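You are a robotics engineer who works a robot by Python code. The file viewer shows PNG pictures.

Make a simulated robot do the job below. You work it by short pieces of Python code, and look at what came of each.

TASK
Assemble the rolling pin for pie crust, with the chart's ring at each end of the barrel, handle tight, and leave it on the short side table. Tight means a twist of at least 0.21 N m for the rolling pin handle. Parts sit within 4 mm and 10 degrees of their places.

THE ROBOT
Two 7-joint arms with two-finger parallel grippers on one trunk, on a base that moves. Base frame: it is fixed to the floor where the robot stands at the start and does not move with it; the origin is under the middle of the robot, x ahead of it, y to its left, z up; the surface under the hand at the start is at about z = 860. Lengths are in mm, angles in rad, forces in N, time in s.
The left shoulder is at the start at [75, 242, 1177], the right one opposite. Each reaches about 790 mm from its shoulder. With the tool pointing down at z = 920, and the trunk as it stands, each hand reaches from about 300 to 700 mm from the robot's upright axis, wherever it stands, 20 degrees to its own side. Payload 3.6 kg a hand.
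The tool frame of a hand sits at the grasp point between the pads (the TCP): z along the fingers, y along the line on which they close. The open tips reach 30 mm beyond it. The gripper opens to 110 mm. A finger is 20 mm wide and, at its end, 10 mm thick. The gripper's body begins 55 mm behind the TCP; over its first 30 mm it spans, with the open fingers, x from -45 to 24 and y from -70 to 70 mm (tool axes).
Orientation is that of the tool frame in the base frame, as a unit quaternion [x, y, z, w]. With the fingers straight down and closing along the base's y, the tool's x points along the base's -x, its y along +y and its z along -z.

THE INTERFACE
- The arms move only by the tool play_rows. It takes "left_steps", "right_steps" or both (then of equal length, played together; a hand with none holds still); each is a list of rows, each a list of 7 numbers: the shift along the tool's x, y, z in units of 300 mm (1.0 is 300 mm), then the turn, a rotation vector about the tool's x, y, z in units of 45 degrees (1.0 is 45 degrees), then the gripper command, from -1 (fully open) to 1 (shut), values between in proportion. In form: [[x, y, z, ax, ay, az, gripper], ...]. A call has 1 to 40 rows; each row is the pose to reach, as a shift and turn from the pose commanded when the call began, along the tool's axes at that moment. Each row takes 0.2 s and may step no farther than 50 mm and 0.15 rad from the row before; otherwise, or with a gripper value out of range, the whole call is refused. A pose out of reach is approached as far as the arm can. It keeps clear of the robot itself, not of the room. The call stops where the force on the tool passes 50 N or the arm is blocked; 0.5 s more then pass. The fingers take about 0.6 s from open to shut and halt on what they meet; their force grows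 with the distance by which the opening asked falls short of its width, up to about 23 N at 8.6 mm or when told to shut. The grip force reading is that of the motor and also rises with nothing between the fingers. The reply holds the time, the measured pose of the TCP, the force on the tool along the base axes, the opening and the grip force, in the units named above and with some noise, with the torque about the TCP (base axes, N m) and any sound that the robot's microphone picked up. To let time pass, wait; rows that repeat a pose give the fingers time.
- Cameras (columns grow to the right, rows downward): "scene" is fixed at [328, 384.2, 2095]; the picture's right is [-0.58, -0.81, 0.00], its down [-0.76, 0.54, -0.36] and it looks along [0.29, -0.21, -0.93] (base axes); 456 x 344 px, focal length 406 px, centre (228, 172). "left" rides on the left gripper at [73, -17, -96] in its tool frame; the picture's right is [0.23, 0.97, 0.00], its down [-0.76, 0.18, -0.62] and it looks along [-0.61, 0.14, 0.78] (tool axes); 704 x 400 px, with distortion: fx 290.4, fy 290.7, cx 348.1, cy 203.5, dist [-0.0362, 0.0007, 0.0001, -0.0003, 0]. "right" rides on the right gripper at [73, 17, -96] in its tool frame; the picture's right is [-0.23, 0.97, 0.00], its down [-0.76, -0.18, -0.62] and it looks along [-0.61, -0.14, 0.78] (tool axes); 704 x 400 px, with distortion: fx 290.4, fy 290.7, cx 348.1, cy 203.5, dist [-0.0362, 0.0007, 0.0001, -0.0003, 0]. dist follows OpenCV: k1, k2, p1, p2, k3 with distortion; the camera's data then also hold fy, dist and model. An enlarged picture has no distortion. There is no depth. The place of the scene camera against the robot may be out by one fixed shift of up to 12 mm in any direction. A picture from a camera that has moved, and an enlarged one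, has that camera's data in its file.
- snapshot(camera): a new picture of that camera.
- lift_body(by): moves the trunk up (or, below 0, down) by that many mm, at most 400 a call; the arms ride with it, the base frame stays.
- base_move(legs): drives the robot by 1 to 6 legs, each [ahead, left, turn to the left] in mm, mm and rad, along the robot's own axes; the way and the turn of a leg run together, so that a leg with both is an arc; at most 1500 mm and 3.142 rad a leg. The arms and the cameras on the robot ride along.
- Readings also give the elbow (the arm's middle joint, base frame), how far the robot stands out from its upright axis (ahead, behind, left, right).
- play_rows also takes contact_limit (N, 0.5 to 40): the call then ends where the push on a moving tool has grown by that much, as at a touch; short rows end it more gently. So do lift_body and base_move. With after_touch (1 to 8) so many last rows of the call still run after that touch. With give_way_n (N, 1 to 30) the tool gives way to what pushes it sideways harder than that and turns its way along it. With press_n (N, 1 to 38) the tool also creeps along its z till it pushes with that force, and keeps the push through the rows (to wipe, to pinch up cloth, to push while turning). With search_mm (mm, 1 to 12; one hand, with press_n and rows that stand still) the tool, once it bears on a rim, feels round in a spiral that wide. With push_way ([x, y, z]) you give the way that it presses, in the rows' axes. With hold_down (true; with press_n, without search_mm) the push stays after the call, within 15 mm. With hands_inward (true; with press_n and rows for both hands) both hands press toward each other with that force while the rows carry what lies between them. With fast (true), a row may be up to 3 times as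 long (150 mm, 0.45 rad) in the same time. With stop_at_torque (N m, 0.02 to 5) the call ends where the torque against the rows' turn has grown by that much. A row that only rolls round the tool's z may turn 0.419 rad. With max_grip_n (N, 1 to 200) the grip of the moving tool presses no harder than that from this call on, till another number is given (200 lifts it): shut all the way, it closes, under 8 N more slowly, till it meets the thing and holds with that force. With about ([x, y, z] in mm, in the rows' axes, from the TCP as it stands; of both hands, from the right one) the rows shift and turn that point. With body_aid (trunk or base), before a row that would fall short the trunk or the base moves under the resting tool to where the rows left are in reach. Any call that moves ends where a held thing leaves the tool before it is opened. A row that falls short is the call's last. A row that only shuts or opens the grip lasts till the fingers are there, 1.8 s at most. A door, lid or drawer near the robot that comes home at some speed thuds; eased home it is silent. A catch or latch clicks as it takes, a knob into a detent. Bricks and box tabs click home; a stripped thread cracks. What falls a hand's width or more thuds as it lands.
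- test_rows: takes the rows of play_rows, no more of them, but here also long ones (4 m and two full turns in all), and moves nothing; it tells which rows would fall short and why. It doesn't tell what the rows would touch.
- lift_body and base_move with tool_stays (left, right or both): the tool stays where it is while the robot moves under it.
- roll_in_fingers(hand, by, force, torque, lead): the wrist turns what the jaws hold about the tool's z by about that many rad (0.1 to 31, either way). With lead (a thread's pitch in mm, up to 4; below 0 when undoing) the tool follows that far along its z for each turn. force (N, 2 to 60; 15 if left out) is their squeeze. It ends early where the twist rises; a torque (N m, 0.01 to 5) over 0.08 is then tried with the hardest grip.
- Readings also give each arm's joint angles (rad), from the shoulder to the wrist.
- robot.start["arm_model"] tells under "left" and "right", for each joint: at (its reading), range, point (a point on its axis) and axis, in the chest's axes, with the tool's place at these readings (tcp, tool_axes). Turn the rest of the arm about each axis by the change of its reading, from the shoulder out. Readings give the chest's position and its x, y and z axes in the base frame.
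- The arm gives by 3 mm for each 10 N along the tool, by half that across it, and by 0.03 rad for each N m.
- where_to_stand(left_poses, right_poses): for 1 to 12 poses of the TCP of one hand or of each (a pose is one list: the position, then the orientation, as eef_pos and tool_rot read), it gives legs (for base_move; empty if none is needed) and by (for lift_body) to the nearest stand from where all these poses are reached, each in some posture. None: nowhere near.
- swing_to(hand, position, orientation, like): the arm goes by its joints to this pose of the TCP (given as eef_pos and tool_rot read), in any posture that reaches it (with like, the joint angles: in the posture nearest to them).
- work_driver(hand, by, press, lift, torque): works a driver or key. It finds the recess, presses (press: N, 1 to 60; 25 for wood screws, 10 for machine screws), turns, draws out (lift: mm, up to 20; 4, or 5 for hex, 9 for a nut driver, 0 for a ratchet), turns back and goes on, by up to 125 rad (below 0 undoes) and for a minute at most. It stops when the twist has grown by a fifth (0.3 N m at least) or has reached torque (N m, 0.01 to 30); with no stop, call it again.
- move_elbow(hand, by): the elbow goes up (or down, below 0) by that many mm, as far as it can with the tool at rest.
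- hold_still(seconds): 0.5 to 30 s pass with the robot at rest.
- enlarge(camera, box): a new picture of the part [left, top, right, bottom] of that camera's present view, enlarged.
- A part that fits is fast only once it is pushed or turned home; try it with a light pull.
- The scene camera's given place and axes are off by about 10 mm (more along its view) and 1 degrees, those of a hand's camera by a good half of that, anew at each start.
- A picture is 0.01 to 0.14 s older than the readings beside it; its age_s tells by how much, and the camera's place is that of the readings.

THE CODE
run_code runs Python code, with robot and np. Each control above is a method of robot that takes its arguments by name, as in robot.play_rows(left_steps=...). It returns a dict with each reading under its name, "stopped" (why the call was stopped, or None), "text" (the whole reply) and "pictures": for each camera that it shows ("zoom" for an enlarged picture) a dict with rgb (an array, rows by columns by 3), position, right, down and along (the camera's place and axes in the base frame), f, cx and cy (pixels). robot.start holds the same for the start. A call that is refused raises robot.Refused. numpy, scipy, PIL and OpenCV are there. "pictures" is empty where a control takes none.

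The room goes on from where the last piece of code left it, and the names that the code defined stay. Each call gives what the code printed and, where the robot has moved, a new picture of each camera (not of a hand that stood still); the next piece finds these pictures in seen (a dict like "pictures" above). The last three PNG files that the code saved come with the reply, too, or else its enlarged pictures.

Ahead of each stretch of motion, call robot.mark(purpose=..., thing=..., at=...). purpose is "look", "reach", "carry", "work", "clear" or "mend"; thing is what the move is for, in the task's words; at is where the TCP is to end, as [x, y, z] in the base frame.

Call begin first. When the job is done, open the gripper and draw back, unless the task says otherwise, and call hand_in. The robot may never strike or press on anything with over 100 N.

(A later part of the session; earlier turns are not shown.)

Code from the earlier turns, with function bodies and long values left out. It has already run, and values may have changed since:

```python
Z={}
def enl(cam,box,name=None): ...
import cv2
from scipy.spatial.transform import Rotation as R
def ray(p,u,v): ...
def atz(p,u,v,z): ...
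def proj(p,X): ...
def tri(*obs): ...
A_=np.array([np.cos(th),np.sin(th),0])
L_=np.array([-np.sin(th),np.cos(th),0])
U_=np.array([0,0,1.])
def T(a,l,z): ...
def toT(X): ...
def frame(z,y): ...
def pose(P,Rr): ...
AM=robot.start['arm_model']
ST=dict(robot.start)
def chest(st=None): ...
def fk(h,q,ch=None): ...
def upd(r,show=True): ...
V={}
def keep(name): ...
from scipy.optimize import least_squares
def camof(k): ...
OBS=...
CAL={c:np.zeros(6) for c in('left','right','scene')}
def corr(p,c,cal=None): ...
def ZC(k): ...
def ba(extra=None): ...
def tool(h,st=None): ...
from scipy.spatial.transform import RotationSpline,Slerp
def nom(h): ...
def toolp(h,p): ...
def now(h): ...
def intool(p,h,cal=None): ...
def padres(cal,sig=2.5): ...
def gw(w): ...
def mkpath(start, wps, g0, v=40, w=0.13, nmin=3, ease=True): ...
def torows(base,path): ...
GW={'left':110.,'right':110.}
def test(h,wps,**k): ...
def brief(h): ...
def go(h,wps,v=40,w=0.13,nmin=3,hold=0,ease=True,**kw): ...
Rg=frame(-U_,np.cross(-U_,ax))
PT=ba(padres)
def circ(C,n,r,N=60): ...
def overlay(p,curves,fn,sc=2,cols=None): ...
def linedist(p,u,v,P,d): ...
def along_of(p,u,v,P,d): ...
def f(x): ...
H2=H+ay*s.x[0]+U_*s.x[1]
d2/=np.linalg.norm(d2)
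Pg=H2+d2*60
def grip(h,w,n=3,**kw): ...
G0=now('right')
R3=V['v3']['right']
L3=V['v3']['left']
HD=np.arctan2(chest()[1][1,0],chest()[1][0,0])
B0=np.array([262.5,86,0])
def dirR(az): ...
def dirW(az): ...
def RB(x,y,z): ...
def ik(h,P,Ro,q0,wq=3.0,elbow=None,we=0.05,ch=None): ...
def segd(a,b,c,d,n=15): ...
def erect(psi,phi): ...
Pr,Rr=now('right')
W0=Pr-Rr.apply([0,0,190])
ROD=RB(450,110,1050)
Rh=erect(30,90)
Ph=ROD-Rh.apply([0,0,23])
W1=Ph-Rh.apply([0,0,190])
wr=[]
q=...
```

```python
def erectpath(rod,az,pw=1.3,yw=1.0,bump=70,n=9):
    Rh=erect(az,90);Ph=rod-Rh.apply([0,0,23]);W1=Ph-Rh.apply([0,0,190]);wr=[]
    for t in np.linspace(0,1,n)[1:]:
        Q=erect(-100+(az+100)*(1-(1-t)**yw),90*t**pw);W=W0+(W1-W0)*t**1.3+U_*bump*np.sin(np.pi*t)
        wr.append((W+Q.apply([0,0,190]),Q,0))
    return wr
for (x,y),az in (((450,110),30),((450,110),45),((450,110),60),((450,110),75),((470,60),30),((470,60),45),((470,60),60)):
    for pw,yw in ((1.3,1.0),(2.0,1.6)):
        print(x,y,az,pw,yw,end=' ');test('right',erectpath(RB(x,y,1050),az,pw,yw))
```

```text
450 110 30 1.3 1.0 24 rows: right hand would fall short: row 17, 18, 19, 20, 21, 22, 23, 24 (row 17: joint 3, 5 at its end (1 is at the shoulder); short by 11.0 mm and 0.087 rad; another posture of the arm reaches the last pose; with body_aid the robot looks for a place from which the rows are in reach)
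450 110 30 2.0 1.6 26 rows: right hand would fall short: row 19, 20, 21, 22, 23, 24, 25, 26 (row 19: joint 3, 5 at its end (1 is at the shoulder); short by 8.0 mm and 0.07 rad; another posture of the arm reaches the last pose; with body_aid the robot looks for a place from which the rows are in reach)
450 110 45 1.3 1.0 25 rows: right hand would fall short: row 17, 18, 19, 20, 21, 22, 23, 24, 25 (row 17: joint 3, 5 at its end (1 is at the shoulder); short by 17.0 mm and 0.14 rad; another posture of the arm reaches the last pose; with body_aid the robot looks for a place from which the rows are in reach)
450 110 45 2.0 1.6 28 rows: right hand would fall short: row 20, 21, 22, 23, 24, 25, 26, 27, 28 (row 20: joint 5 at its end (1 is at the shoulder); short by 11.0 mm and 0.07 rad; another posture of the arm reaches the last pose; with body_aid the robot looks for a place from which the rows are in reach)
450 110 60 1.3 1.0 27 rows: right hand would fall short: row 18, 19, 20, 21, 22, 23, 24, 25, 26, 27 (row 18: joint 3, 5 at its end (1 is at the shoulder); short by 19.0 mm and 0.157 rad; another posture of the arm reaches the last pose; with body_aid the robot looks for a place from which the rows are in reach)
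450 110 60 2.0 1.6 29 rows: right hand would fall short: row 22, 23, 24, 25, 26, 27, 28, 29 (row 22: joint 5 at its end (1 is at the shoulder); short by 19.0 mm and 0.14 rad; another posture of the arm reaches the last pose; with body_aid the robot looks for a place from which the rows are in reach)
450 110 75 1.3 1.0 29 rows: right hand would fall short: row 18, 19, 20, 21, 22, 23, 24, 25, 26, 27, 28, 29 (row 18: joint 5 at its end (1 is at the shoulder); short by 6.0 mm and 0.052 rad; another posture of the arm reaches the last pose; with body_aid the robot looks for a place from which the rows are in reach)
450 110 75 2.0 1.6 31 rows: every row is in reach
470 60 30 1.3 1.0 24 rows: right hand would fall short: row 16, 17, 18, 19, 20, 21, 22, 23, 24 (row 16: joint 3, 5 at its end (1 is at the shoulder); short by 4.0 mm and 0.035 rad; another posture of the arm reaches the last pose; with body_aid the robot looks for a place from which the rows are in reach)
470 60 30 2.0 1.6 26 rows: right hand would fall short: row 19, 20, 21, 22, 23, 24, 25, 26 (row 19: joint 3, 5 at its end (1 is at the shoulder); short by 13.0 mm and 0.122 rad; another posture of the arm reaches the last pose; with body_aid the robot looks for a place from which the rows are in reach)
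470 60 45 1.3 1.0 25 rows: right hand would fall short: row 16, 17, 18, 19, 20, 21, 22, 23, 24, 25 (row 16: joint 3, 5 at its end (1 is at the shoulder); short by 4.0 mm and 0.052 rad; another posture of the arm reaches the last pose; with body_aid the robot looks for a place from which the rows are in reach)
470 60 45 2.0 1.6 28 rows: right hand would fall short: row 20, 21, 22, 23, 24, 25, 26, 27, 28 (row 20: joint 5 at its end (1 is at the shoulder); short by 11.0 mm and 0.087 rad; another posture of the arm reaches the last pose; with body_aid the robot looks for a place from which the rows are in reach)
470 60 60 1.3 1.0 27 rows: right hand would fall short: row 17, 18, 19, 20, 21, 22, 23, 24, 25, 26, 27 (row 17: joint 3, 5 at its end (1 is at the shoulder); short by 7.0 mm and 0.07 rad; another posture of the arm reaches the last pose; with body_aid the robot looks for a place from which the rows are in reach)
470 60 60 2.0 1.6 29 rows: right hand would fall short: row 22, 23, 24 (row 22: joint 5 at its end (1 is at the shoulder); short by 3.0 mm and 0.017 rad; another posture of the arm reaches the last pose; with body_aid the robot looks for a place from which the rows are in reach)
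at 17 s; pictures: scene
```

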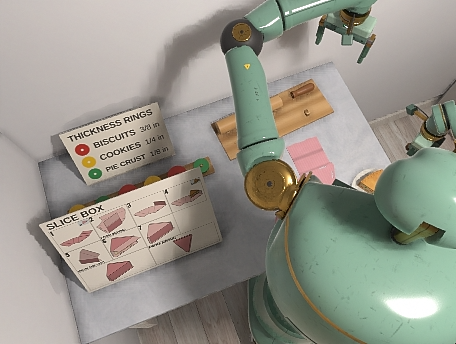

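```python
def jac(h,q,ch=None):
    P,Ro,pts,axs=fk(h,q,ch);return P,Ro,np.r_[np.cross(axs,P-pts).T,axs.T*200]
def follow(h,path,q,ch=None,sub=4):
    rg=np.array(AM[h]['range']);out=[];q=np.array(q,float)
    for P,Q,g in path:
        for it in range(12):
            Pq,Rq,J=jac(h,q,ch);e=np.r_[P-Pq,200*R.from_matrix(Q.as_matrix()@Rq.T).as_rotvec()]
            if np.linalg.norm(e)<0.2: break
            e=e*min(1,12/np.linalg.norm(e))
            free=np.ones(7,bool)
            for _ in range(3):
                Jf=J*free;dq=Jf.T@np.linalg.solve(Jf@Jf.T+4*np.eye(6),e)
                bad=((q+dq<rg[:,0])|(q+dq>rg[:,1]))&free
                if not bad.any(): break
                free&=~bad
            q=np.clip(q+dq,rg[:,0],rg[:,1])
        out.append(q.copy())
    return out
st=V['v2']['st'];pa=mkpath(tool('right',st),[(Pg+U_*60,Rg,50)],110)
print(follow('right',pa,st['right_joint angles'],chest(st))[-1],' actual [1.452, 0.215, -1.808, 1.22, -2.072, 1.484, -0.796]')
# obstacle model
cTR=PT['cardTR'];cBR=np.array([546,247,862.]);cl=np.array([106,411,0.])
CARD=np.array([cBR+(cTR-cBR)*s+cl*t for s in np.linspace(0,1,25) for t in np.linspace(0,1,35)])
ch0=T(787,415,862);ch1=T(905,415,1015)
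CHART=np.array([ch0+(ch1-ch0)*s+L_*300*t for s in np.linspace(0,1,15) for t in np.linspace(0,1,25)])
from scipy.spatial import cKDTree
KC=cKDTree(CARD);KH=cKDTree(CHART)
def spheres(h,q,ch=None):
    P,Ro,pts,axs=fk(h,q,ch);S=[]
    for t in np.linspace(0,1,8): S.append((pts[1]+(pts[3]-pts[1])*t,55,'upper'))
    for t in np.linspace(0,1,10): S.append((pts[3]+(pts[5]-pts[3])*t,52-8*t,'fore'))
    for s in(-28,28): S.append((pts[5]+axs[5]*s,48,'wrist'))
    for X,r_ in (([0,0,-150],45),([0,0,-120],46),([80,-19 if h=='left' else 19,-106],24),([0,50,-72],30),([0,-50,-72],30),([0,0,-75],30),([-28,0,-72],26)): S.append((P+Ro@X,r_,'hand'))
    return S
def clear(h,q,ch=None):
    S=spheres(h,q,ch);C=np.array([s[0] for s in S]);r_=np.array([s[1] for s in S]);o={}
    for nm,d in (('card',KC.query(C)[0]),('chart',KH.query(C)[0]),('wall',928-C@A_),('lwall',853-C@L_)):
        i=np.argmin(d-r_);o[nm]=(round((d-r_)[i]),S[i][2])
    return o
def tilt(azW,th):
    d=dirW(azW);t=np.radians(th);z=np.sin(t)*d-np.cos(t)*U_;x=np.cos(t)*d+np.sin(t)*U_
    return frame(z,np.cross(z,x))
C1=np.array([780,160.4,882.5])
print('wall',toT(atz(corr(L3,'left'),341,175,860)),toT(atz(corr(L3,'left'),605,0,860)))
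for az in (76,90,106):
    Q=tilt(az,48);P=C1-Q.apply([0,0,21])
    pa=mkpath(now('left'),[(P+U_*70,Q,70),(P,Q,70)],110)
    qs=follow('left',pa,ST['left_joint angles']);q=qs[-1]
    print(az,q.round(2),toT(fk('left',q)[2][3]).round(),clear('left',q))
    for ez in (1230,1270):
        q2,e=ik('left',P,Q,q,0.3,T(740,330,ez+30),0.02);print('   ',q2.round(2),round(e,1),toT(fk('left',q2)[2][3]).round(),clear('left',q2))
```

```text
[ 1.441  0.215 -1.793  1.21  -2.093  1.498 -0.804]  actual [1.452, 0.215, -1.808, 1.22, -2.072, 1.484, -0.796]
wall [ 922.393 -233.585  860.   ] [932.252 220.764 860.   ]
76 [ 1.5   1.21 -2.52  1.9   1.77 -1.71  0.74] [ 752.  338. 1268.] {'card': (106, 'fore'), 'chart': (124, 'hand'), 'wall': (121, 'upper'), 'lwall': (460, 'upper')}
    [ 1.5   1.21 -2.52  1.9   1.77 -1.71  0.74] 0.0 [ 752.  339. 1268.] {'card': (106, 'fore'), 'chart': (124, 'hand'), 'wall': (121, 'upper'), 'lwall': (459, 'upper')}
    [ 1.53  1.2  -2.57  1.9   1.77 -1.68  0.73] 0.0 [ 754.  334. 1271.] {'card': (108, 'hand'), 'chart': (124, 'hand'), 'wall': (119, 'upper'), 'lwall': (464, 'upper')}
90 [ 1.53  1.22 -2.52  1.79  1.95 -1.65  0.71] [ 752.  341. 1272.] {'card': (116, 'fore'), 'chart': (107, 'hand'), 'wall': (106, 'wrist'), 'lwall': (457, 'upper')}
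    [ 1.53  1.22 -2.52  1.79  1.95 -1.65  0.71] 0.0 [ 752.  341. 1272.] {'card': (116, 'fore'), 'chart': (107, 'hand'), 'wall': (106, 'wrist'), 'lwall': (457, 'upper')}
    [ 1.56  1.21 -2.57  1.79  1.95 -1.63  0.71] 0.0 [ 753.  337. 1274.] {'card': (117, 'hand'), 'chart': (107, 'hand'), 'wall': (106, 'wrist'), 'lwall': (461, 'upper')}
106 [ 1.55  1.24 -2.54  1.65  2.16 -1.6   0.68] [ 751.  346. 1274.] {'card': (118, 'upper'), 'chart': (84, 'hand'), 'wall': (67, 'wrist'), 'lwall': (452, 'upper')}
    [ 1.56  1.23 -2.57  1.65  2.16 -1.59  0.68] 0.0 [ 752.  344. 1276.] {'card': (119, 'upper'), 'chart': (84, 'hand'), 'wall': (67, 'wrist'), 'lwall': (454, 'upper')}
    [ 1.56  1.23 -2.57  1.65  2.16 -1.59  0.68] 0.0 [ 752.  344. 1276.] {'card': (119, 'upper'), 'chart': (84, 'hand'), 'wall': (67, 'wrist'), 'lwall': (454, 'upper')}
at 17 s; pictures: none, as the robot has not moved
```

```python
wr=erectpath(RB(450,110,1050),75,2.0,1.6)
pr=mkpath(now('right'),wr,0);qs=follow('right',pr,ST['right_joint angles'])
for (P,Q,g),q in list(zip(pr,qs))[2::3]+[(pr[-1],qs[-1])]:
    _,_,pts,_=fk('right',q);tip=P+Q.apply([-325,0,23])
    print(toT(P).round(),'cam',toT(P+Q.apply([95,17,-105])).round(),'tip',toT(tip).round(),q.round(2),'elb',toT(pts[3]).round(),round(segd(P,tip,pts[3],pts[5])))
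Q1=tilt(64,48);P1=C1-Q1.apply([0,0,21]);pre1=P1+U_*50-dirW(64)*10
wl=[(T(760,130,1130),Slerp([0,1],R.concatenate([now('left')[1],Q1]))(0.55),85),(pre1,Q1,72)]
pl=mkpath(now('left'),wl,110);qs=follow('left',pl,ST['left_joint angles'])
for (P,Q,g),q in list(zip(pl,qs))[1::2]: print(toT(P).round(),q.round(2),clear('left',q))
test('left',wl)
```

```text
[ 498. -295.  945.] cam [ 580. -241. 1049.] tip [ 261. -518.  927.] [ 1.44  0.18 -1.86  1.17 -2.05  1.44 -1.06] elb [ 230. -293. 1240.] 190
[ 492. -295.  959.] cam [ 549. -213. 1060.] tip [ 356. -591.  947.] [ 1.49  0.2  -1.9   1.24 -2.03  1.43 -1.39] elb [ 226. -299. 1256.] 190
[ 486. -301.  970.] cam [ 508. -198. 1067.] tip [ 469. -627.  975.] [ 1.55  0.22 -1.96  1.31 -2.03  1.4  -1.7 ] elb [ 221. -304. 1273.] 190
[ 490. -309.  979.] cam [ 470. -198. 1067.] tip [ 592. -616. 1012.] [ 1.6   0.24 -2.    1.39 -2.07  1.32 -1.96] elb [ 217. -308. 1287.] 190
[ 501. -312.  985.] cam [ 437. -208. 1059.] tip [ 702. -558. 1055.] [ 1.63  0.27 -2.04  1.47 -2.15  1.18 -2.16] elb [ 209. -313. 1295.] 190
[ 526. -306.  990.] cam [ 422. -225. 1044.] tip [ 787. -461. 1108.] [ 1.62  0.29 -2.04  1.52 -2.25  0.98 -2.3 ] elb [ 203. -316. 1293.] 190
[ 555. -280.  994.] cam [ 423. -234. 1021.] tip [ 823. -337. 1171.] [ 1.57  0.32 -2.02  1.57 -2.4   0.72 -2.36] elb [ 193. -319. 1277.] 190
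[ 578. -235. 1003.] cam [ 436. -229.  993.] tip [ 797. -219. 1244.] [ 1.43  0.37 -1.92  1.6  -2.62  0.43 -2.36] elb [ 176. -319. 1240.] 190
[ 584. -185. 1021.] cam [ 454. -206.  968.] tip [ 712. -147. 1319.] [ 1.19  0.42 -1.7   1.61 -2.81  0.11 -2.37] elb [ 148. -307. 1178.] 190
[ 575. -154. 1047.] cam [ 468. -179.  955.] tip [ 605. -143. 1372.] [ 0.92  0.44 -1.46  1.6  -2.85 -0.21 -2.41] elb [ 121. -277. 1119.] 190
[ 574. -152. 1050.] cam [ 470. -177.  955.] tip [ 595. -143. 1375.] [ 0.91  0.43 -1.44  1.6  -2.85 -0.24 -2.41] elb [ 120. -274. 1115.] 190
[ 760.  -40. 1215.] [ 1.99  0.89 -1.77  1.63  2.56 -2.14  1.38] {'card': (196, 'upper'), 'chart': (379, 'upper'), 'wall': (94, 'hand'), 'lwall': (538, 'upper')}
[ 767.   32. 1185.] [ 1.99  1.03 -1.85  1.77  2.62 -2.27  1.31] {'card': (181, 'upper'), 'chart': (349, 'upper'), 'wall': (84, 'hand'), 'lwall': (523, 'upper')}
[ 765.  100. 1149.] [ 1.97  1.17 -1.93  1.91  2.62 -2.4   1.25] {'card': (166, 'upper'), 'chart': (322, 'upper'), 'wall': (84, 'hand'), 'lwall': (483, 'upper')}
[ 752.  163. 1106.] [ 1.9   1.29 -2.01  2.07  2.54 -2.46  1.21] {'card': (148, 'upper'), 'chart': (297, 'upper'), 'wall': (98, 'hand'), 'lwall': (447, 'upper')}
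[ 737.  221. 1056.] [ 1.75  1.4  -2.06  2.18  2.34 -2.43  1.11] {'card': (131, 'upper'), 'chart': (255, 'hand'), 'wall': (115, 'hand'), 'lwall': (417, 'upper')}
[ 724.  274. 1001.] [ 1.56  1.44 -2.13  2.2   2.04 -2.3   0.96] {'card': (105, 'hand'), 'chart': (207, 'hand'), 'wall': (132, 'hand'), 'lwall': (403, 'upper')}
[714. 314. 954.] [ 1.39  1.4  -2.21  2.16  1.8  -2.14  0.86] {'card': (83, 'hand'), 'chart': (168, 'hand'), 'wall': (138, 'upper'), 'lwall': (409, 'upper')}
15 rows: every row is in reach
at 17 s; pictures: scene
```

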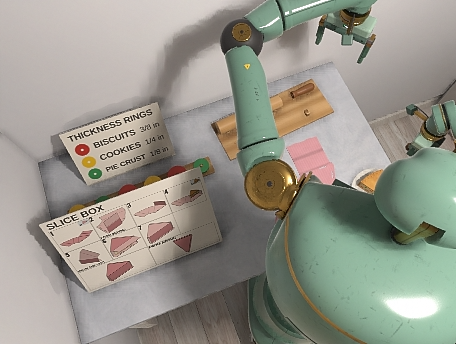

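```python
for az,pw,yw in ((85,2,1.6),(95,2,1.6),(105,2,1.6),(95,2.3,1.8),(100,1.8,1.6)):
    wr=erectpath(RB(450,100,1050),az,pw,yw)
    pr=mkpath(now('right'),wr,0);qs=np.array(follow('right',pr,ST['right_joint angles']))
    print(az,len(pr),qs[-1].round(2),'minq',qs.min(0).round(2),'maxstep',np.abs(np.diff(qs,axis=0)).max(0).round(2),'tip a',max(toT(P+Q.apply([-325,0,23]))[0] for P,Q,g in pr).round(),'camz',min((P+Q.apply([95,17,-105]))[2] for P,Q,g in pr).round())
    test('right',wr)
ROD=RB(450,100,1050);TIP=ROD+U_*325
wl=[(pre1,Q1,72)]
pl=mkpath(now('left'),wl+[(P1,Q1,72)],110);qs=follow('left',pl,ST['left_joint angles']);print(qs[-1].round(2),[clear('left',q)['card'][0] for q in qs])
for azr in (-20,-45,-70):
    Qt=tilt(np.degrees(HD)+azr,48);Pt=TIP+U_*25-Qt.apply([0,0,21])
    pa=mkpath((P1,Q1),[(P1+U_*50,Q1,0),(Pt,Qt,0)],0);q2=follow('left',pa,qs[-1])
    pb=mkpath((Pt,Qt),[(Pt-U_*275,Qt,0)],0);q3=follow('left',pb,q2[-1])
    print(azr,len(pa),q2[-1].round(2),q3[-1].round(2),np.linalg.norm(fk('left',q2[-1])[0]-Pt).round(1),min(clear('left',q)['wall'] for q in q2+q3),min(clear('left',q)['card'] for q in q2+q3))
```

```text
85 32 [ 1.43  0.32 -2.16  1.47 -1.87 -0.81 -2.66] minq [ 1.4   0.17 -2.24  1.12 -2.18 -0.81 -2.99] maxstep [0.06 0.04 0.13 0.03 0.2  0.25 0.13] tip a 836.0 camz 955.0
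32 rows: right hand would fall short: row 29 (row 29: joint 5 at its end (1 is at the shoulder); short by 13.0 mm and 5.55 rad; another posture of the arm reaches the last pose; with body_aid the robot looks for a place from which the rows are in reach)
95 33 [ 1.49  0.22 -2.28  1.29 -1.97 -1.06 -2.34] minq [ 1.4   0.07 -2.54  1.12 -2.07 -1.06 -3.  ] maxstep [0.21 0.12 0.38 0.04 0.51 0.42 0.64] tip a 852.0 camz 955.0
33 rows: right hand would fall short: row 24, 25, 26, 27, 28 (row 24: joint 7 at its end (1 is at the shoulder); short by 14.0 mm and 0.105 rad; another posture of the arm reaches the last pose; with body_aid the robot looks for a place from which the rows are in reach)
105 35 [ 1.44  0.14 -2.25  1.06 -2.13 -1.29 -2.03] minq [ 1.4   0.02 -2.56  1.06 -2.2  -1.29 -2.99] maxstep [0.13 0.21 0.37 0.23 0.39 0.67 0.97] tip a 867.0 camz 955.0
35 rows: right hand would fall short: row 23, 24, 25, 26, 27, 28 (row 23: joint 7 at its end (1 is at the shoulder); short by 13.0 mm and 0.14 rad; another posture of the arm reaches the last pose; with body_aid the robot looks for a place from which the rows are in reach)
95 34 [ 1.29  0.33 -1.92  1.29 -2.48 -0.88 -2.14] minq [ 1.29  0.17 -2.34  1.12 -2.6  -0.88 -2.99] maxstep [0.08 0.14 0.23 0.15 0.94 0.34 1.02] tip a 851.0 camz 955.0
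34 rows: right hand would fall short: row 23, 24, 25, 26, 27 (row 23: joint 7 at its end (1 is at the shoulder); short by 12.0 mm and 0.122 rad; another posture of the arm reaches the last pose; with body_aid the robot looks for a place from which the rows are in reach)
100 34 [ 1.26  0.29 -1.85  1.18 -2.63 -1.02 -1.95] minq [ 1.26  0.13 -2.38  1.12 -2.77 -1.02 -2.99] maxstep [0.26 0.15 0.47 0.12 1.18 0.47 1.24] tip a 860.0 camz 955.0
34 rows: right hand would fall short: row 24, 25, 26, 27, 28 (row 24: joint 7 at its end (1 is at the shoulder); short by 14.0 mm and 0.122 rad; another posture of the arm reaches the last pose; with body_aid the robot looks for a place from which the rows are in reach)
[ 1.35  1.25 -2.38  2.    1.61 -1.85  0.76] [200, 195, 188, 181, 174, 164, 154, 145, 136, 129, 118, 94, 78, 77, 85, 84, 85]
-20 24 [-1.14  2.48  2.    2.06  2.04 -1.96 -1.44] [-1.15  2.47  1.01  2.38  0.96 -1.28 -1.06] 0.0 (120, 'upper') (47, 'hand')
-45 27 [ 1.75  0.71 -0.88  1.98  2.13 -1.83 -2.04] [ 0.92  0.85 -0.92  2.29  1.3  -1.37 -2.29] 0.1 (115, 'upper') (44, 'hand')
-70 25 [-0.6   2.34  1.12  1.78  2.82 -1.08  2.99] [-1.03  2.29  0.83  2.07  2.15 -0.34  2.76] 0.0 (67, 'wrist') (73, 'hand')
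at 17 s; pictures: scene
```

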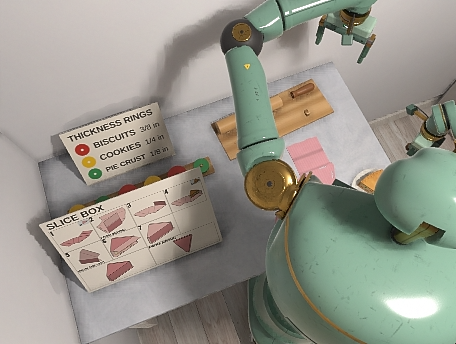

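```python
def jpath(h,P,Q,qt,g,n=10,q0=None,start=None,bump=0,g0=None):
    q0=np.array(ST[h+'_joint angles']) if q0 is None else np.array(q0)
    start=start or now(h);g0=GW[h] if g0 is None else g0
    Pa,Ra,_,_=fk(h,q0);Pb,Rb,_,_=fk(h,qt);w=[]
    for t in np.linspace(0,1,n+1)[1:-1]:
        Pq,Rq,_,_=fk(h,q0+(np.array(qt)-q0)*t)
        w.append((Pq+(start[0]-Pa)*(1-t)+(P-Pb)*t+U_*bump*np.sin(np.pi*t),R.from_matrix(Rq),g0+(g-g0)*t))
    return w+[(P,Q,g)]
Rh=erect(85,90);Ph=ROD-Rh.apply([0,0,23])
for seed in ([1.25,0.4,-1.85,1.47,-2.3,-0.6,-2.5],[1.43,0.32,-2.16,1.47,-1.87,-0.81,-2.66],[1.33,0.36,-2.0,1.47,-2.1,-0.7,-2.6]):
    qt,e=ik('right',Ph,Rh,np.array(seed),0.3);print(qt.round(2),e)
    wr=jpath('right',Ph,Rh,qt,0,bump=25)
    pr=mkpath(now('right'),wr,0);qs=np.array(follow('right',pr,ST['right_joint angles']))
    print(len(pr),qs[-1].round(2),'minq',qs.min(0).round(2),'maxstep',np.abs(np.diff(qs,axis=0)).max(0).round(2),'tip a',max(toT(P+Q.apply([-325,0,23]))[0] for P,Q,g in pr).round(),'tipz',min((P+Q.apply([-325,0,23]))[2] for P,Q,g in pr).round(),'camz',min((P+Q.apply([95,17,-105]))[2] for P,Q,g in pr).round())
    test('right',wr)
```

```text
[ 1.25  0.4  -1.88  1.47 -2.31 -0.63 -2.48] 5.1610084730376966e-05
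28 [ 1.15  0.42 -1.73  1.47 -2.59 -0.57 -2.33] minq [ 1.15  0.17 -1.85  1.12 -2.59 -0.57 -2.33] maxstep [0.03 0.01 0.02 0.02 0.05 0.09 0.07] tip a 774.0 tipz 887.0 camz 955.0
28 rows: right hand would fall short: row 27 (row 27: joint 5, 7 at its end (1 is at the shoulder); short by 9.0 mm and 5.358 rad; another posture of the arm reaches the last pose; with body_aid the robot looks for a place from which the rows are in reach)
[ 1.43  0.32 -2.16  1.47 -1.87 -0.81 -2.66] 2.0801836081458826e-06
28 [ 1.4   0.34 -2.12  1.47 -1.94 -0.77 -2.64] minq [ 1.24  0.17 -2.17  1.12 -2.13 -0.77 -2.98] maxstep [0.16 0.13 0.26 0.03 0.45 0.29 0.61] tip a 790.0 tipz 887.0 camz 955.0
28 rows: right hand would fall short: row 27 (row 27: joint 5, 7 at its end (1 is at the shoulder); short by 8.0 mm and 5.341 rad; another posture of the arm reaches the last pose; with body_aid the robot looks for a place from which the rows are in reach)
[ 1.33  0.37 -2.01  1.47 -2.1  -0.7  -2.58] 2.045091396854458e-05
28 [ 1.25  0.4  -1.88  1.47 -2.32 -0.63 -2.48] minq [ 1.25  0.17 -1.94  1.12 -2.32 -0.63 -2.48] maxstep [0.03 0.01 0.05 0.02 0.04 0.12 0.09] tip a 782.0 tipz 887.0 camz 955.0
28 rows: right hand would fall short: row 27 (row 27: joint 5, 7 at its end (1 is at the shoulder); short by 8.0 mm and 5.358 rad; another posture of the arm reaches the last pose; with body_aid the robot looks for a place from which the rows are in reach)
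at 17 s; pictures: scene
```

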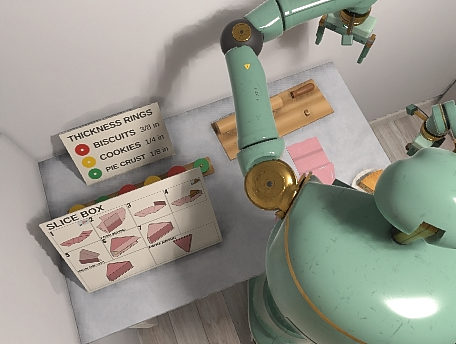

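```python
def torows(base,path):
    P0,R0_=base;prev=np.zeros(3);rows=[]
    for P,Q,g in path:
        rv=(R0_.inv()*Q).as_rotvec();m=np.linalg.norm(rv)
        if m>1e-6:
            rv=min([rv*(1+k*2*np.pi/m) for k in(-1,0,1)],key=lambda c:np.linalg.norm(c-prev))
        prev=rv
        rows.append([float(x) for x in np.r_[R0_.inv().apply(P-P0)/300,rv/(np.pi/4),gw(g)]])
    return rows
wr=jpath('right',Ph,Rh,qt,0,bump=45)
pr=mkpath(now('right'),wr,0);qs=follow('right',pr,ST['right_joint angles'])
pl=mkpath(now('left'),[(pre1,Q1,72)],110,nmin=len(pr));ql=follow('left',pl,ST['left_joint angles'])
for (P,Q,g),q,q2 in list(zip(pr,qs,ql))[::3]:
    tip=P+Q.apply([-325,0,23]);rodp=np.linspace(P,tip,15)
    dl=min(np.min(np.linalg.norm(rodp-c,axis=1))-r_ for c,r_,n in spheres('left',q2))
    print(toT(P).round(),'tip',toT(tip).round(),q.round(2),round(dl),clear('left',q2)['card'])
rl=torows(now('left'),pl);rr=torows(now('right'),pr)
print(len(rl),len(rr),np.linalg.norm(np.diff(np.array(rr)[:,3:6],axis=0),axis=1).max()*np.pi/4)
print(robot.test_rows(left_steps=rl,right_steps=rr)['text'])
```

```text
[ 504. -297.  935.] tip [ 222. -459.  910.] [ 1.4   0.17 -1.82  1.12 -2.08  1.42 -0.84] 429 (201, 'upper')
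[ 527. -302.  944.] tip [ 316. -546.  895.] [ 1.4   0.21 -1.8   1.2  -2.11  1.24 -1.03] 406 (191, 'upper')
[ 551. -300.  959.] tip [ 440. -603.  911.] [ 1.4   0.25 -1.79  1.27 -2.14  1.05 -1.24] 385 (180, 'upper')
[ 573. -293.  975.] tip [ 569. -618.  959.] [ 1.39  0.29 -1.77  1.33 -2.16  0.85 -1.46] 371 (168, 'upper')
[ 590. -278.  992.] tip [ 682. -588. 1034.] [ 1.38  0.32 -1.76  1.39 -2.15  0.63 -1.69] 364 (155, 'upper')
[ 601. -258. 1008.] tip [ 757. -518. 1126.] [ 1.37  0.35 -1.79  1.43 -2.1   0.38 -1.94] 345 (142, 'upper')
[ 604. -234. 1022.] tip [ 782. -421. 1220.] [ 1.41  0.35 -1.9   1.46 -2.01  0.06 -2.13] 322 (131, 'upper')
[ 598. -207. 1034.] tip [ 749. -312. 1303.] [ 1.38  0.36 -1.94  1.47 -2.12 -0.23 -2.23] 308 (120, 'upper')
[ 582. -179. 1044.] tip [ 661. -207. 1359.] [ 1.3   0.39 -1.91  1.47 -2.24 -0.47 -2.39] 307 (93, 'hand')
[ 567. -162. 1050.] tip [ 587. -150. 1375.] [ 1.25  0.4  -1.88  1.47 -2.31 -0.63 -2.49] 311 (80, 'fore')
28 28 0.15133352644476597
every row is in reach
at 17 s; pictures: scene
```

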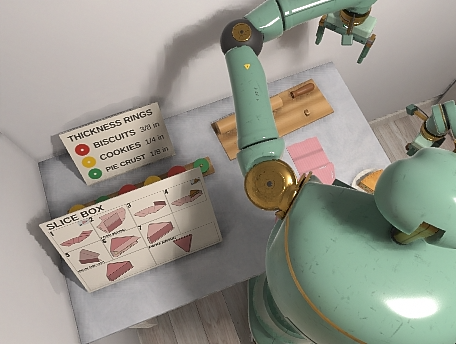

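```python
pr=mkpath(now('right'),wr,0,w=0.118);pl=mkpath(now('left'),[(pre1,Q1,72)],110,nmin=len(pr))
robot.mark(purpose='reach',thing='green pie crust ring',at=[float(x) for x in P1])
r=upd(robot.play_rows(left_steps=torows(now('left'),pl),right_steps=torows(now('right'),pr)),False);GW['left']=72
brief('left');brief('right');print(now('left')[0]-pre1,now('right')[0]-Ph)
def zoomat(h,X,wid,name):
    p=corr(robot.snapshot(camera=h)['pictures'][h],h);u,v=proj(p,X);Hh,Ww=p['rgb'].shape[:2];hh=wid*Hh/Ww
    l=int(np.clip(u-wid/2,0,Ww-wid));t=int(np.clip(v-hh/2,0,Hh-hh))
    return enl(h,[l,t,int(l+wid),int(t+hh)],name)
p=zoomat('left',C1,200,'l8')
p=zoomat('scene',TIP-U_*100,110,'s9')
p=enl('right',[240,100,480,236],'r15')
```

```text
stopped: None | t 23.7 | P [768.6 138.1 946.8] z [ 0.321  0.664 -0.675] x [0.299 0.605 0.738]
 F [0.0, -0.1, 0.5] T [-0.04, 0.01, 0.0] w 72.6 gf 0.1 q [1.326, 1.403, -2.164, 2.15, 1.766, -2.136, 0.841] elb [804.7, 203.2, 1270.4]
 extra {"left joints allow a turn about the tool's z of": [3.84, -2.094], "right joints allow a turn about the tool's z of": [5.585, -0.873]}
stopped: None | t 23.7 | P [ 509.9 -291.5 1049.8] z [0.948 0.319 0.003] x [ 0.003  0.    -1.   ]
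 F [0.4, -0.2, -1.2] T [0.02, 0.03, -0.01] w 26.6 gf 23.0 q [1.192, 0.421, -1.798, 1.48, -2.452, -0.59, -2.417] elb [69.2, -330.3, 1176.8]
 extra {"left joints allow a turn about the tool's z of": [3.84, -2.094], "right joints allow a turn about the tool's z of": [5.585, -0.873]}
[-0.137  0.687  0.285] [-1.536  2.867 -0.231]
at 24 s; pictures: scene, right, left, 210_zoom.png, 212_zoom.png, 213_zoom.png
```

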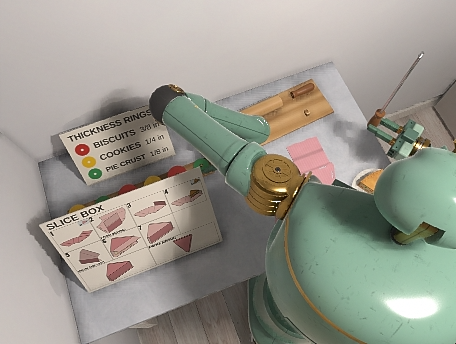

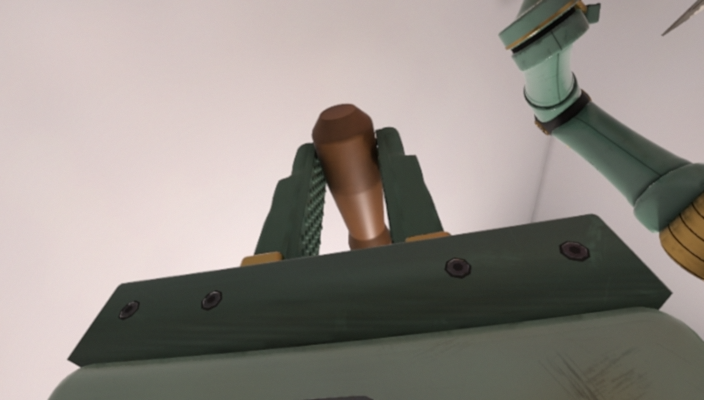

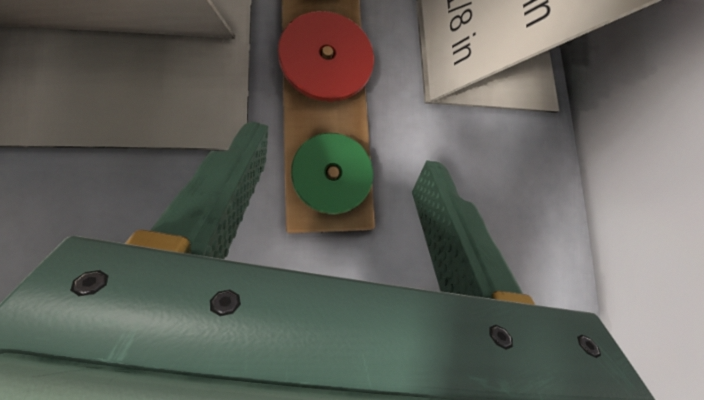

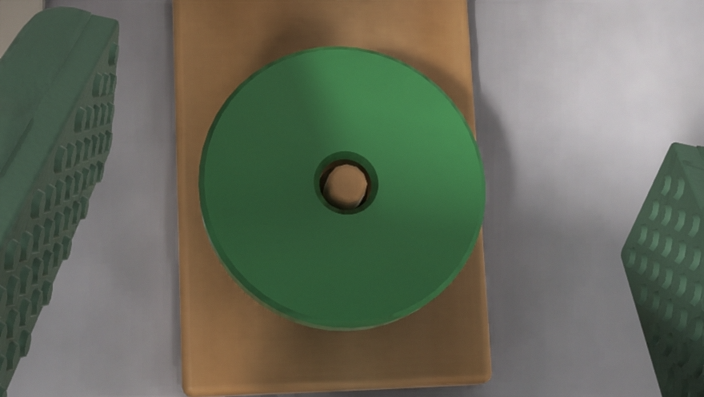

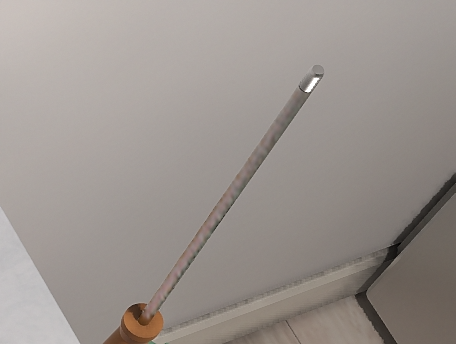

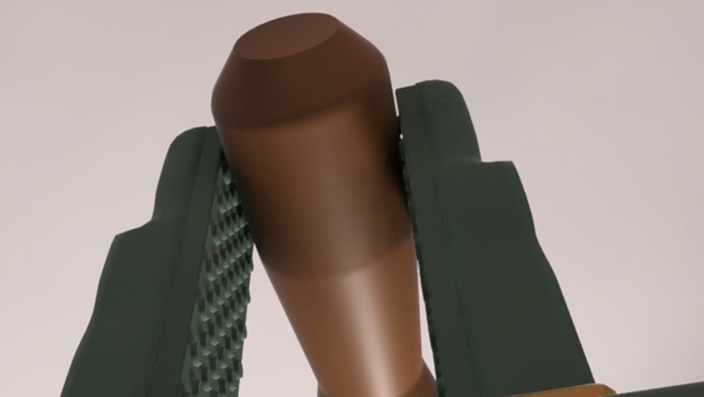

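```python
OBS['ring1']=[('l8',346,182.5),('l1',313,256),('l3',345,219),('l4',507,97),('r9',103,158)]
OBS['rackNR']+=[('l8',184,394)];OBS['rackFR']+=[('l8',492,382)]
OBS['trayNR']+=[('l7',54,149)];OBS['trayFR']+=[('l7',262,365)]
OBS['lface']=[('l7',380,185),('r8',240,276),('r5',204,247),('b',135,143)]
OBS['lchock']=[('l7',257,245),('r8',152,252),('r5',115,224),('b',238,133)]
PT=ba(padres)
def greenmask(p):
    im=cv2.GaussianBlur(p['rgb'],(0,0),0.8).astype(float)
    return ((im[...,1]-im[...,0])/(im[...,1]+im[...,0]+10)>0.12).astype(np.uint8)
def contour_near(p,X,mask):
    u,v=proj(p,X);cs,_=cv2.findContours(mask,cv2.RETR_EXTERNAL,cv2.CHAIN_APPROX_NONE)
    return [c for c in cs if cv2.pointPolygonTest(c,(float(u),float(v)),False)>0][0][:,0,:]+0.5
def cyl_sil_res(p,pts,C,n,Rr_,th):
    hull=cv2.convexHull(np.array([proj(p,X) for s in(0,-th) for X in circ(C+np.array(n)*s,n,Rr_,90)],np.float32))
    return np.array([cv2.pointPolygonTest(hull,(float(u),float(v)),True) for u,v in pts])
data=[]
for k in('l1','l3','l4','l8'):
    p=ZC(k);c=contour_near(p,C1,greenmask(p));c=c[(c[:,1]>3)][::12];data.append((p,c))
s=least_squares(lambda x:np.concatenate([cyl_sil_res(p,c,x[:3],U_,x[3],x[4]) for p,c in data]),[780,160,884,26,4],diff_step=None,x_scale=1,loss='soft_l1',jac=lambda x:np.array([(np.concatenate([cyl_sil_res(p,c,(x+d)[:3],U_,(x+d)[3],(x+d)[4]) for p,c in data])-np.concatenate([cyl_sil_res(p,c,x[:3],U_,x[3],x[4]) for p,c in data]))/0.05 for d in np.eye(5)*0.05]).T)
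print(s.x,np.std(s.fun));RING=s.x
p=ZC('l8');print('mouth',np.linalg.norm(atz(p,314,183,s.x[2]+1)-atz(p,379,183,s.x[2]+1)),'bore',np.linalg.norm(atz(p,321,184,s.x[2])-atz(p,371,184,s.x[2])))
```

```text
left [0.062 0.598 7.521] [ 0.234  0.351 -0.143] +- [0.305 0.242 0.371] [0.058 0.073 0.07 ]
right [-1.833  4.236  1.109] [-0.249  0.58  -0.502] +- [0.23  0.214 0.287] [0.059 0.058 0.047]
scene [  4.689 -15.901   3.214] [-0.265 -0.052  0.918] +- [7.211 6.474 3.377] [0.283 0.3   0.142]
trayNL [745.4  69.9 865.6] [0.6 0.5 1.4] [2.6, 2.2, 3.6, 2.7, 4.1]
trayNR [ 679.2 -320.7  865.1] [0.7 0.8 1.6] [2.6, 0.8, 1.3, 0.9, 3.8]
trayFR [ 824.3 -343.2  870.4] [1.2 1.5 2.7] [2.1, 0.4, 1.7, 3.7]
trayFL [894.6  45.6 860.5] [1.  1.1 1.8] [0.4, 0.6, 1.9]
tip [ 719.2 -293.2  882. ] [0.9 1.  1.8] [0.9, 1.6, 0.1, 1.1]
thr [ 721.3 -280.3  882.2] [1.  1.1 2. ] [1.4, 2.1, 0.6, 0.5]
hface [764.  -32.7 884. ] [0.9 0.7 2. ] [1.4, 3.3, 1.8]
peg1 [780.3 162.  884.2] [0.8 0.5 1.2] [1.0, 0.6, 3.0, 1.8, 0.3]
peg4 [838.  400.5 889.2] [0.7 0.7 1.3] [0.3, 2.5, 1.7, 0.7]
peg3 [817.2 319.  891.1] [1.3 1.7 1.9] [0.7, 2.4, 0.6]
peg5 [857.  479.8 889. ] [0.9 1.1 1.9] [1.1, 1.0]
rackFR [800.3 122.  862.8] [0.7 0.4 1.2] [1.1, 1.0, 4.2, 1.8, 2.3, 2.4]
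rackNR [742.1 136.7 864. ] [0.3 0.3 1. ] [0.5, 0.3, 2.8, 3.2, 1.1]
gdot [955.2 450.2 894.2] [1.2 1.2 1.6] [0.1, 1.9, 0.4, 2.6, 3.7]
cardTR [ 693.5  208.  1125.1] [1.6 1.6 1.5] [0.3, 1.7]
chock [758.3  23.2 872.2] [0.4 0.4 1. ] [1.0, 2.0, 2.9, 2.3, 1.2]
bholeL [855.   39.6 881.7] [0.8 0.9 2.3] [1.3, 0.7, 3.0]
ring1 [779.1 163.2 885.2] [0.5 0.4 1. ] [2.1, 3.5, 1.2, 6.6, 1.6]
lface [ 808.2 -237.9  883. ] [0.9 0.7 2. ] [0.5, 0.3, 0.9, 1.2]
lchock [ 781.6 -294.8  874.4] [0.9 0.9 2.2] [1.8, 0.8, 1.0, 0.8]
[779.155 163.415 884.188  25.246   5.48 ] 2.9006656644823967
mouth 11.526418774748947 bore 8.914792189188013
at 24 s; pictures: none, as the robot has not moved
```

```python
STAND={}
for k in('r1','r2','r3','r4','r5','r6','l1','l2','l3'): STAND[k]=0
for k in('r7','r8','r9','r10','r11','r12','r13','l4','l5','l6'): STAND[k]=1
SO={0:np.zeros(3),1:np.zeros(3)}
def shift(p,o):
    Rz=cv2.Rodrigues(np.array([0,0,float(o[2])]))[0];q=dict(p)
    q['position']=Rz@(np.array(p['position'])-B0)+B0+[o[0],o[1],0]
    for a in('right','down','along'): q[a]=Rz@p[a]
    return q
def ZC(k,cal=None,so=None):
    p=corr(Z[k],camof(k),cal)
    return shift(p,(so or SO)[STAND[k]]) if k in STAND else p
def ba(extra=None):
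    names=list(OBS);X0=[tri(*[(ZC(k),u,v) for k,u,v in OBS[n]])[0] for n in names]
    cams=['left','right','scene'];N=24
    def f(x):
        cal={c:x[6*i:6*i+6] for i,c in enumerate(cams)};so={0:x[18:21],1:x[21:24]};r=[];cache={}
        for i,n in enumerate(names):
            X=x[N+3*i:N+3+3*i]
            for k,u,v in OBS[n]:
                if k not in cache: cache[k]=ZC(k,cal,so)
                p=cache[k];r+=list((proj(p,X)-[u,v])/np.hypot(1.0,p['f']*0.001))
        for c in cams:
            s=(8,0.014) if c=='scene' else (4,0.008)
            r+=list(cal[c][:3]/s[0])+list(cal[c][3:]/s[1])
        for o in so.values(): r+=list(o/[5,5,0.01])
        if extra: r+=list(extra(cal))
        return np.array(r)
    sol=least_squares(f,np.r_[np.concatenate([CAL[c] for c in cams]),SO[0],SO[1],np.ravel(X0)],loss='soft_l1',x_scale='jac')
    for i,c in enumerate(cams): CAL[c]=sol.x[6*i:6*i+6].copy()
    SO[0]=sol.x[18:21].copy();SO[1]=sol.x[21:24].copy()
    sd=np.sqrt(np.diag(np.linalg.inv(sol.jac.T@sol.jac)))
    for i,c in enumerate(cams): print(c,CAL[c][:3],np.degrees(CAL[c][3:]),'+-',sd[6*i:6*i+3],np.degrees(sd[6*i+3:6*i+6]))
    print(SO,sd[18:24],'cost',sol.cost)
    PT={}
    for i,n in enumerate(names):
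        X=sol.x[N+3*i:N+3+3*i];PT[n]=X
        print(n,X.round(1),sd[N+3*i:N+3+3*i].round(1),[round(float(np.linalg.norm(proj(ZC(k),X)-[u,v])),1) for k,u,v in OBS[n]])
    return PT
PT=ba(padres)
def numjac(f,h): 
    def J(x):
        f0=f(x);return np.array([(f(x+d)-f0)/np.linalg.norm(d) for d in np.diag(np.ones(len(x))*h)]).T
    return J
data=[]
for k in('l1','l3','l4','l8'):
    p=ZC(k);c=contour_near(p,C1,greenmask(p));c=c[(c[:,1]>3)][::12];data.append((p,c))
ff=lambda x:np.concatenate([cyl_sil_res(p,c,x[:3],U_,x[3],x[4]) for p,c in data])
s=least_squares(ff,[780,160,884,26,4.],loss='soft_l1',jac=numjac(ff,0.05));print(s.x,np.std(s.fun));RING=s.x
```

```text
left [0.63  0.554 7.678] [ 0.266  0.09  -0.103] +- [0.295 0.274 0.262] [0.086 0.094 0.07 ]
right [-0.66   4.469  1.473] [-0.154  0.193 -0.505] +- [0.29  0.243 0.298] [0.074 0.089 0.077]
scene [  3.279 -11.532  -0.134] [-0.179 -0.016  0.749] +- [6.737 6.401 3.322] [0.275 0.28  0.148]
{0: array([-1.743, -0.369,  0.008]), 1: array([-0.853,  0.543,  0.006])} [0.816 1.606 0.003 0.503 1.466 0.003] cost 27.63627327557545
trayNL [744.4  72.4 862.4] [0.5 0.5 1.2] [1.0, 0.6, 0.8, 3.3, 0.2]
trayNR [ 678.8 -320.3  865.6] [0.7 1.  2. ] [1.4, 0.7, 0.8, 0.3, 1.5]
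trayFR [ 824.5 -343.3  869.2] [1.3 1.5 2.9] [1.2, 0.2, 1.2, 0.9]
trayFL [893.4  47.4 860.1] [1.2 1.2 1.9] [0.4, 0.6, 1.4]
tip [ 718.7 -292.   882.3] [1.1 1.1 2.1] [0.8, 1.4, 0.1, 1.4]
thr [ 720.8 -279.1  882.6] [1.1 1.2 2.4] [1.3, 1.5, 0.6, 0.4]
hface [763.4 -31.3 882. ] [0.9 0.7 2.1] [1.1, 2.3, 1.6]
peg1 [778.9 163.7 883.1] [0.7 0.5 1.1] [0.6, 1.4, 2.4, 1.4, 0.5]
peg4 [837.  403.7 884.2] [0.9 0.9 1.4] [0.1, 1.9, 1.3, 0.6]
peg3 [816.5 322.1 886.4] [1.4 1.7 2.1] [0.6, 1.5, 0.3]
peg5 [856.3 483.9 883.4] [1.1 1.3 1.9] [1.1, 1.0]
rackFR [800.2 122.6 860.6] [0.5 0.3 1.2] [1.5, 1.1, 1.1, 1.5, 0.6, 0.7]
rackNR [741.7 137.3 861.5] [0.3 0.3 1. ] [1.1, 0.6, 0.4, 1.6, 0.4]
gdot [955.2 454.2 888.4] [1.4 1.4 1.8] [0.9, 1.7, 0.6, 1.6, 2.5]
cardTR [ 692.5  210.1 1122.1] [1.6 1.5 1.5] [0.3, 1.8]
chock [757.2  25.2 869.2] [0.5 0.5 1.1] [1.2, 2.2, 0.8, 0.9, 0.7]
bholeL [852.7  44.4 886. ] [0.9 1.  2.3] [0.3, 0.1, 0.3]
ring1 [779.2 164.2 882.4] [0.3 0.3 1. ] [0.6, 1.9, 1.4, 1.9, 1.1]
lface [ 808.6 -238.4  880.1] [1.1 0.9 2.5] [1.1, 0.9, 0.8, 0.8]
lchock [ 781.5 -295.   872.9] [1.  1.1 2.5] [0.3, 0.3, 0.3, 1.5]
[779.489 164.311 880.982  25.671   5.199] 1.7649438724614979
at 24 s; pictures: none, as the robot has not moved
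```

```python
C1=np.array([779.5,164.3,879.3]);P1=C1-Q1.apply([0,0,21.5])
robot.mark(purpose='reach',thing='green pie crust ring',at=[float(x) for x in P1])
r=go('left',[(P1,Q1,68)],v=20)
p=zoomat('left',C1,260,'l9')
def fitring(k,X,R_=25.68,th=5.0,excl=None):
    p=ZC(k);c=contour_near(p,X,greenmask(p))[::6]
    return p,c
p=ZC('l9')
overlay(p,[circ(RING[:3],U_,25.68),circ(RING[:3]-U_*5,U_,25.68),circ(RING[:3]+U_*0.5,U_,5.75)],'o.png')
```

```text
stopped: None | t 25.3 | P [771.6 149.1 893.6] z [ 0.326  0.669 -0.668] x [0.291 0.602 0.744]
 F [-0.5, -1.3, -0.1] T [0.04, 0.01, -0.01] w 69.7 gf 0.1 q [1.182, 1.293, -2.176, 1.995, 1.611, -1.922, 0.77] elb [806.8, 176.5, 1246.2]
 extra {"left joints allow a turn about the tool's z of": [3.665, -2.094]}
 err [-0.8 -0.8 -0.1] [ 0.02 -0.1   0.08]
at 25 s; pictures: scene, right, left, o.png
```

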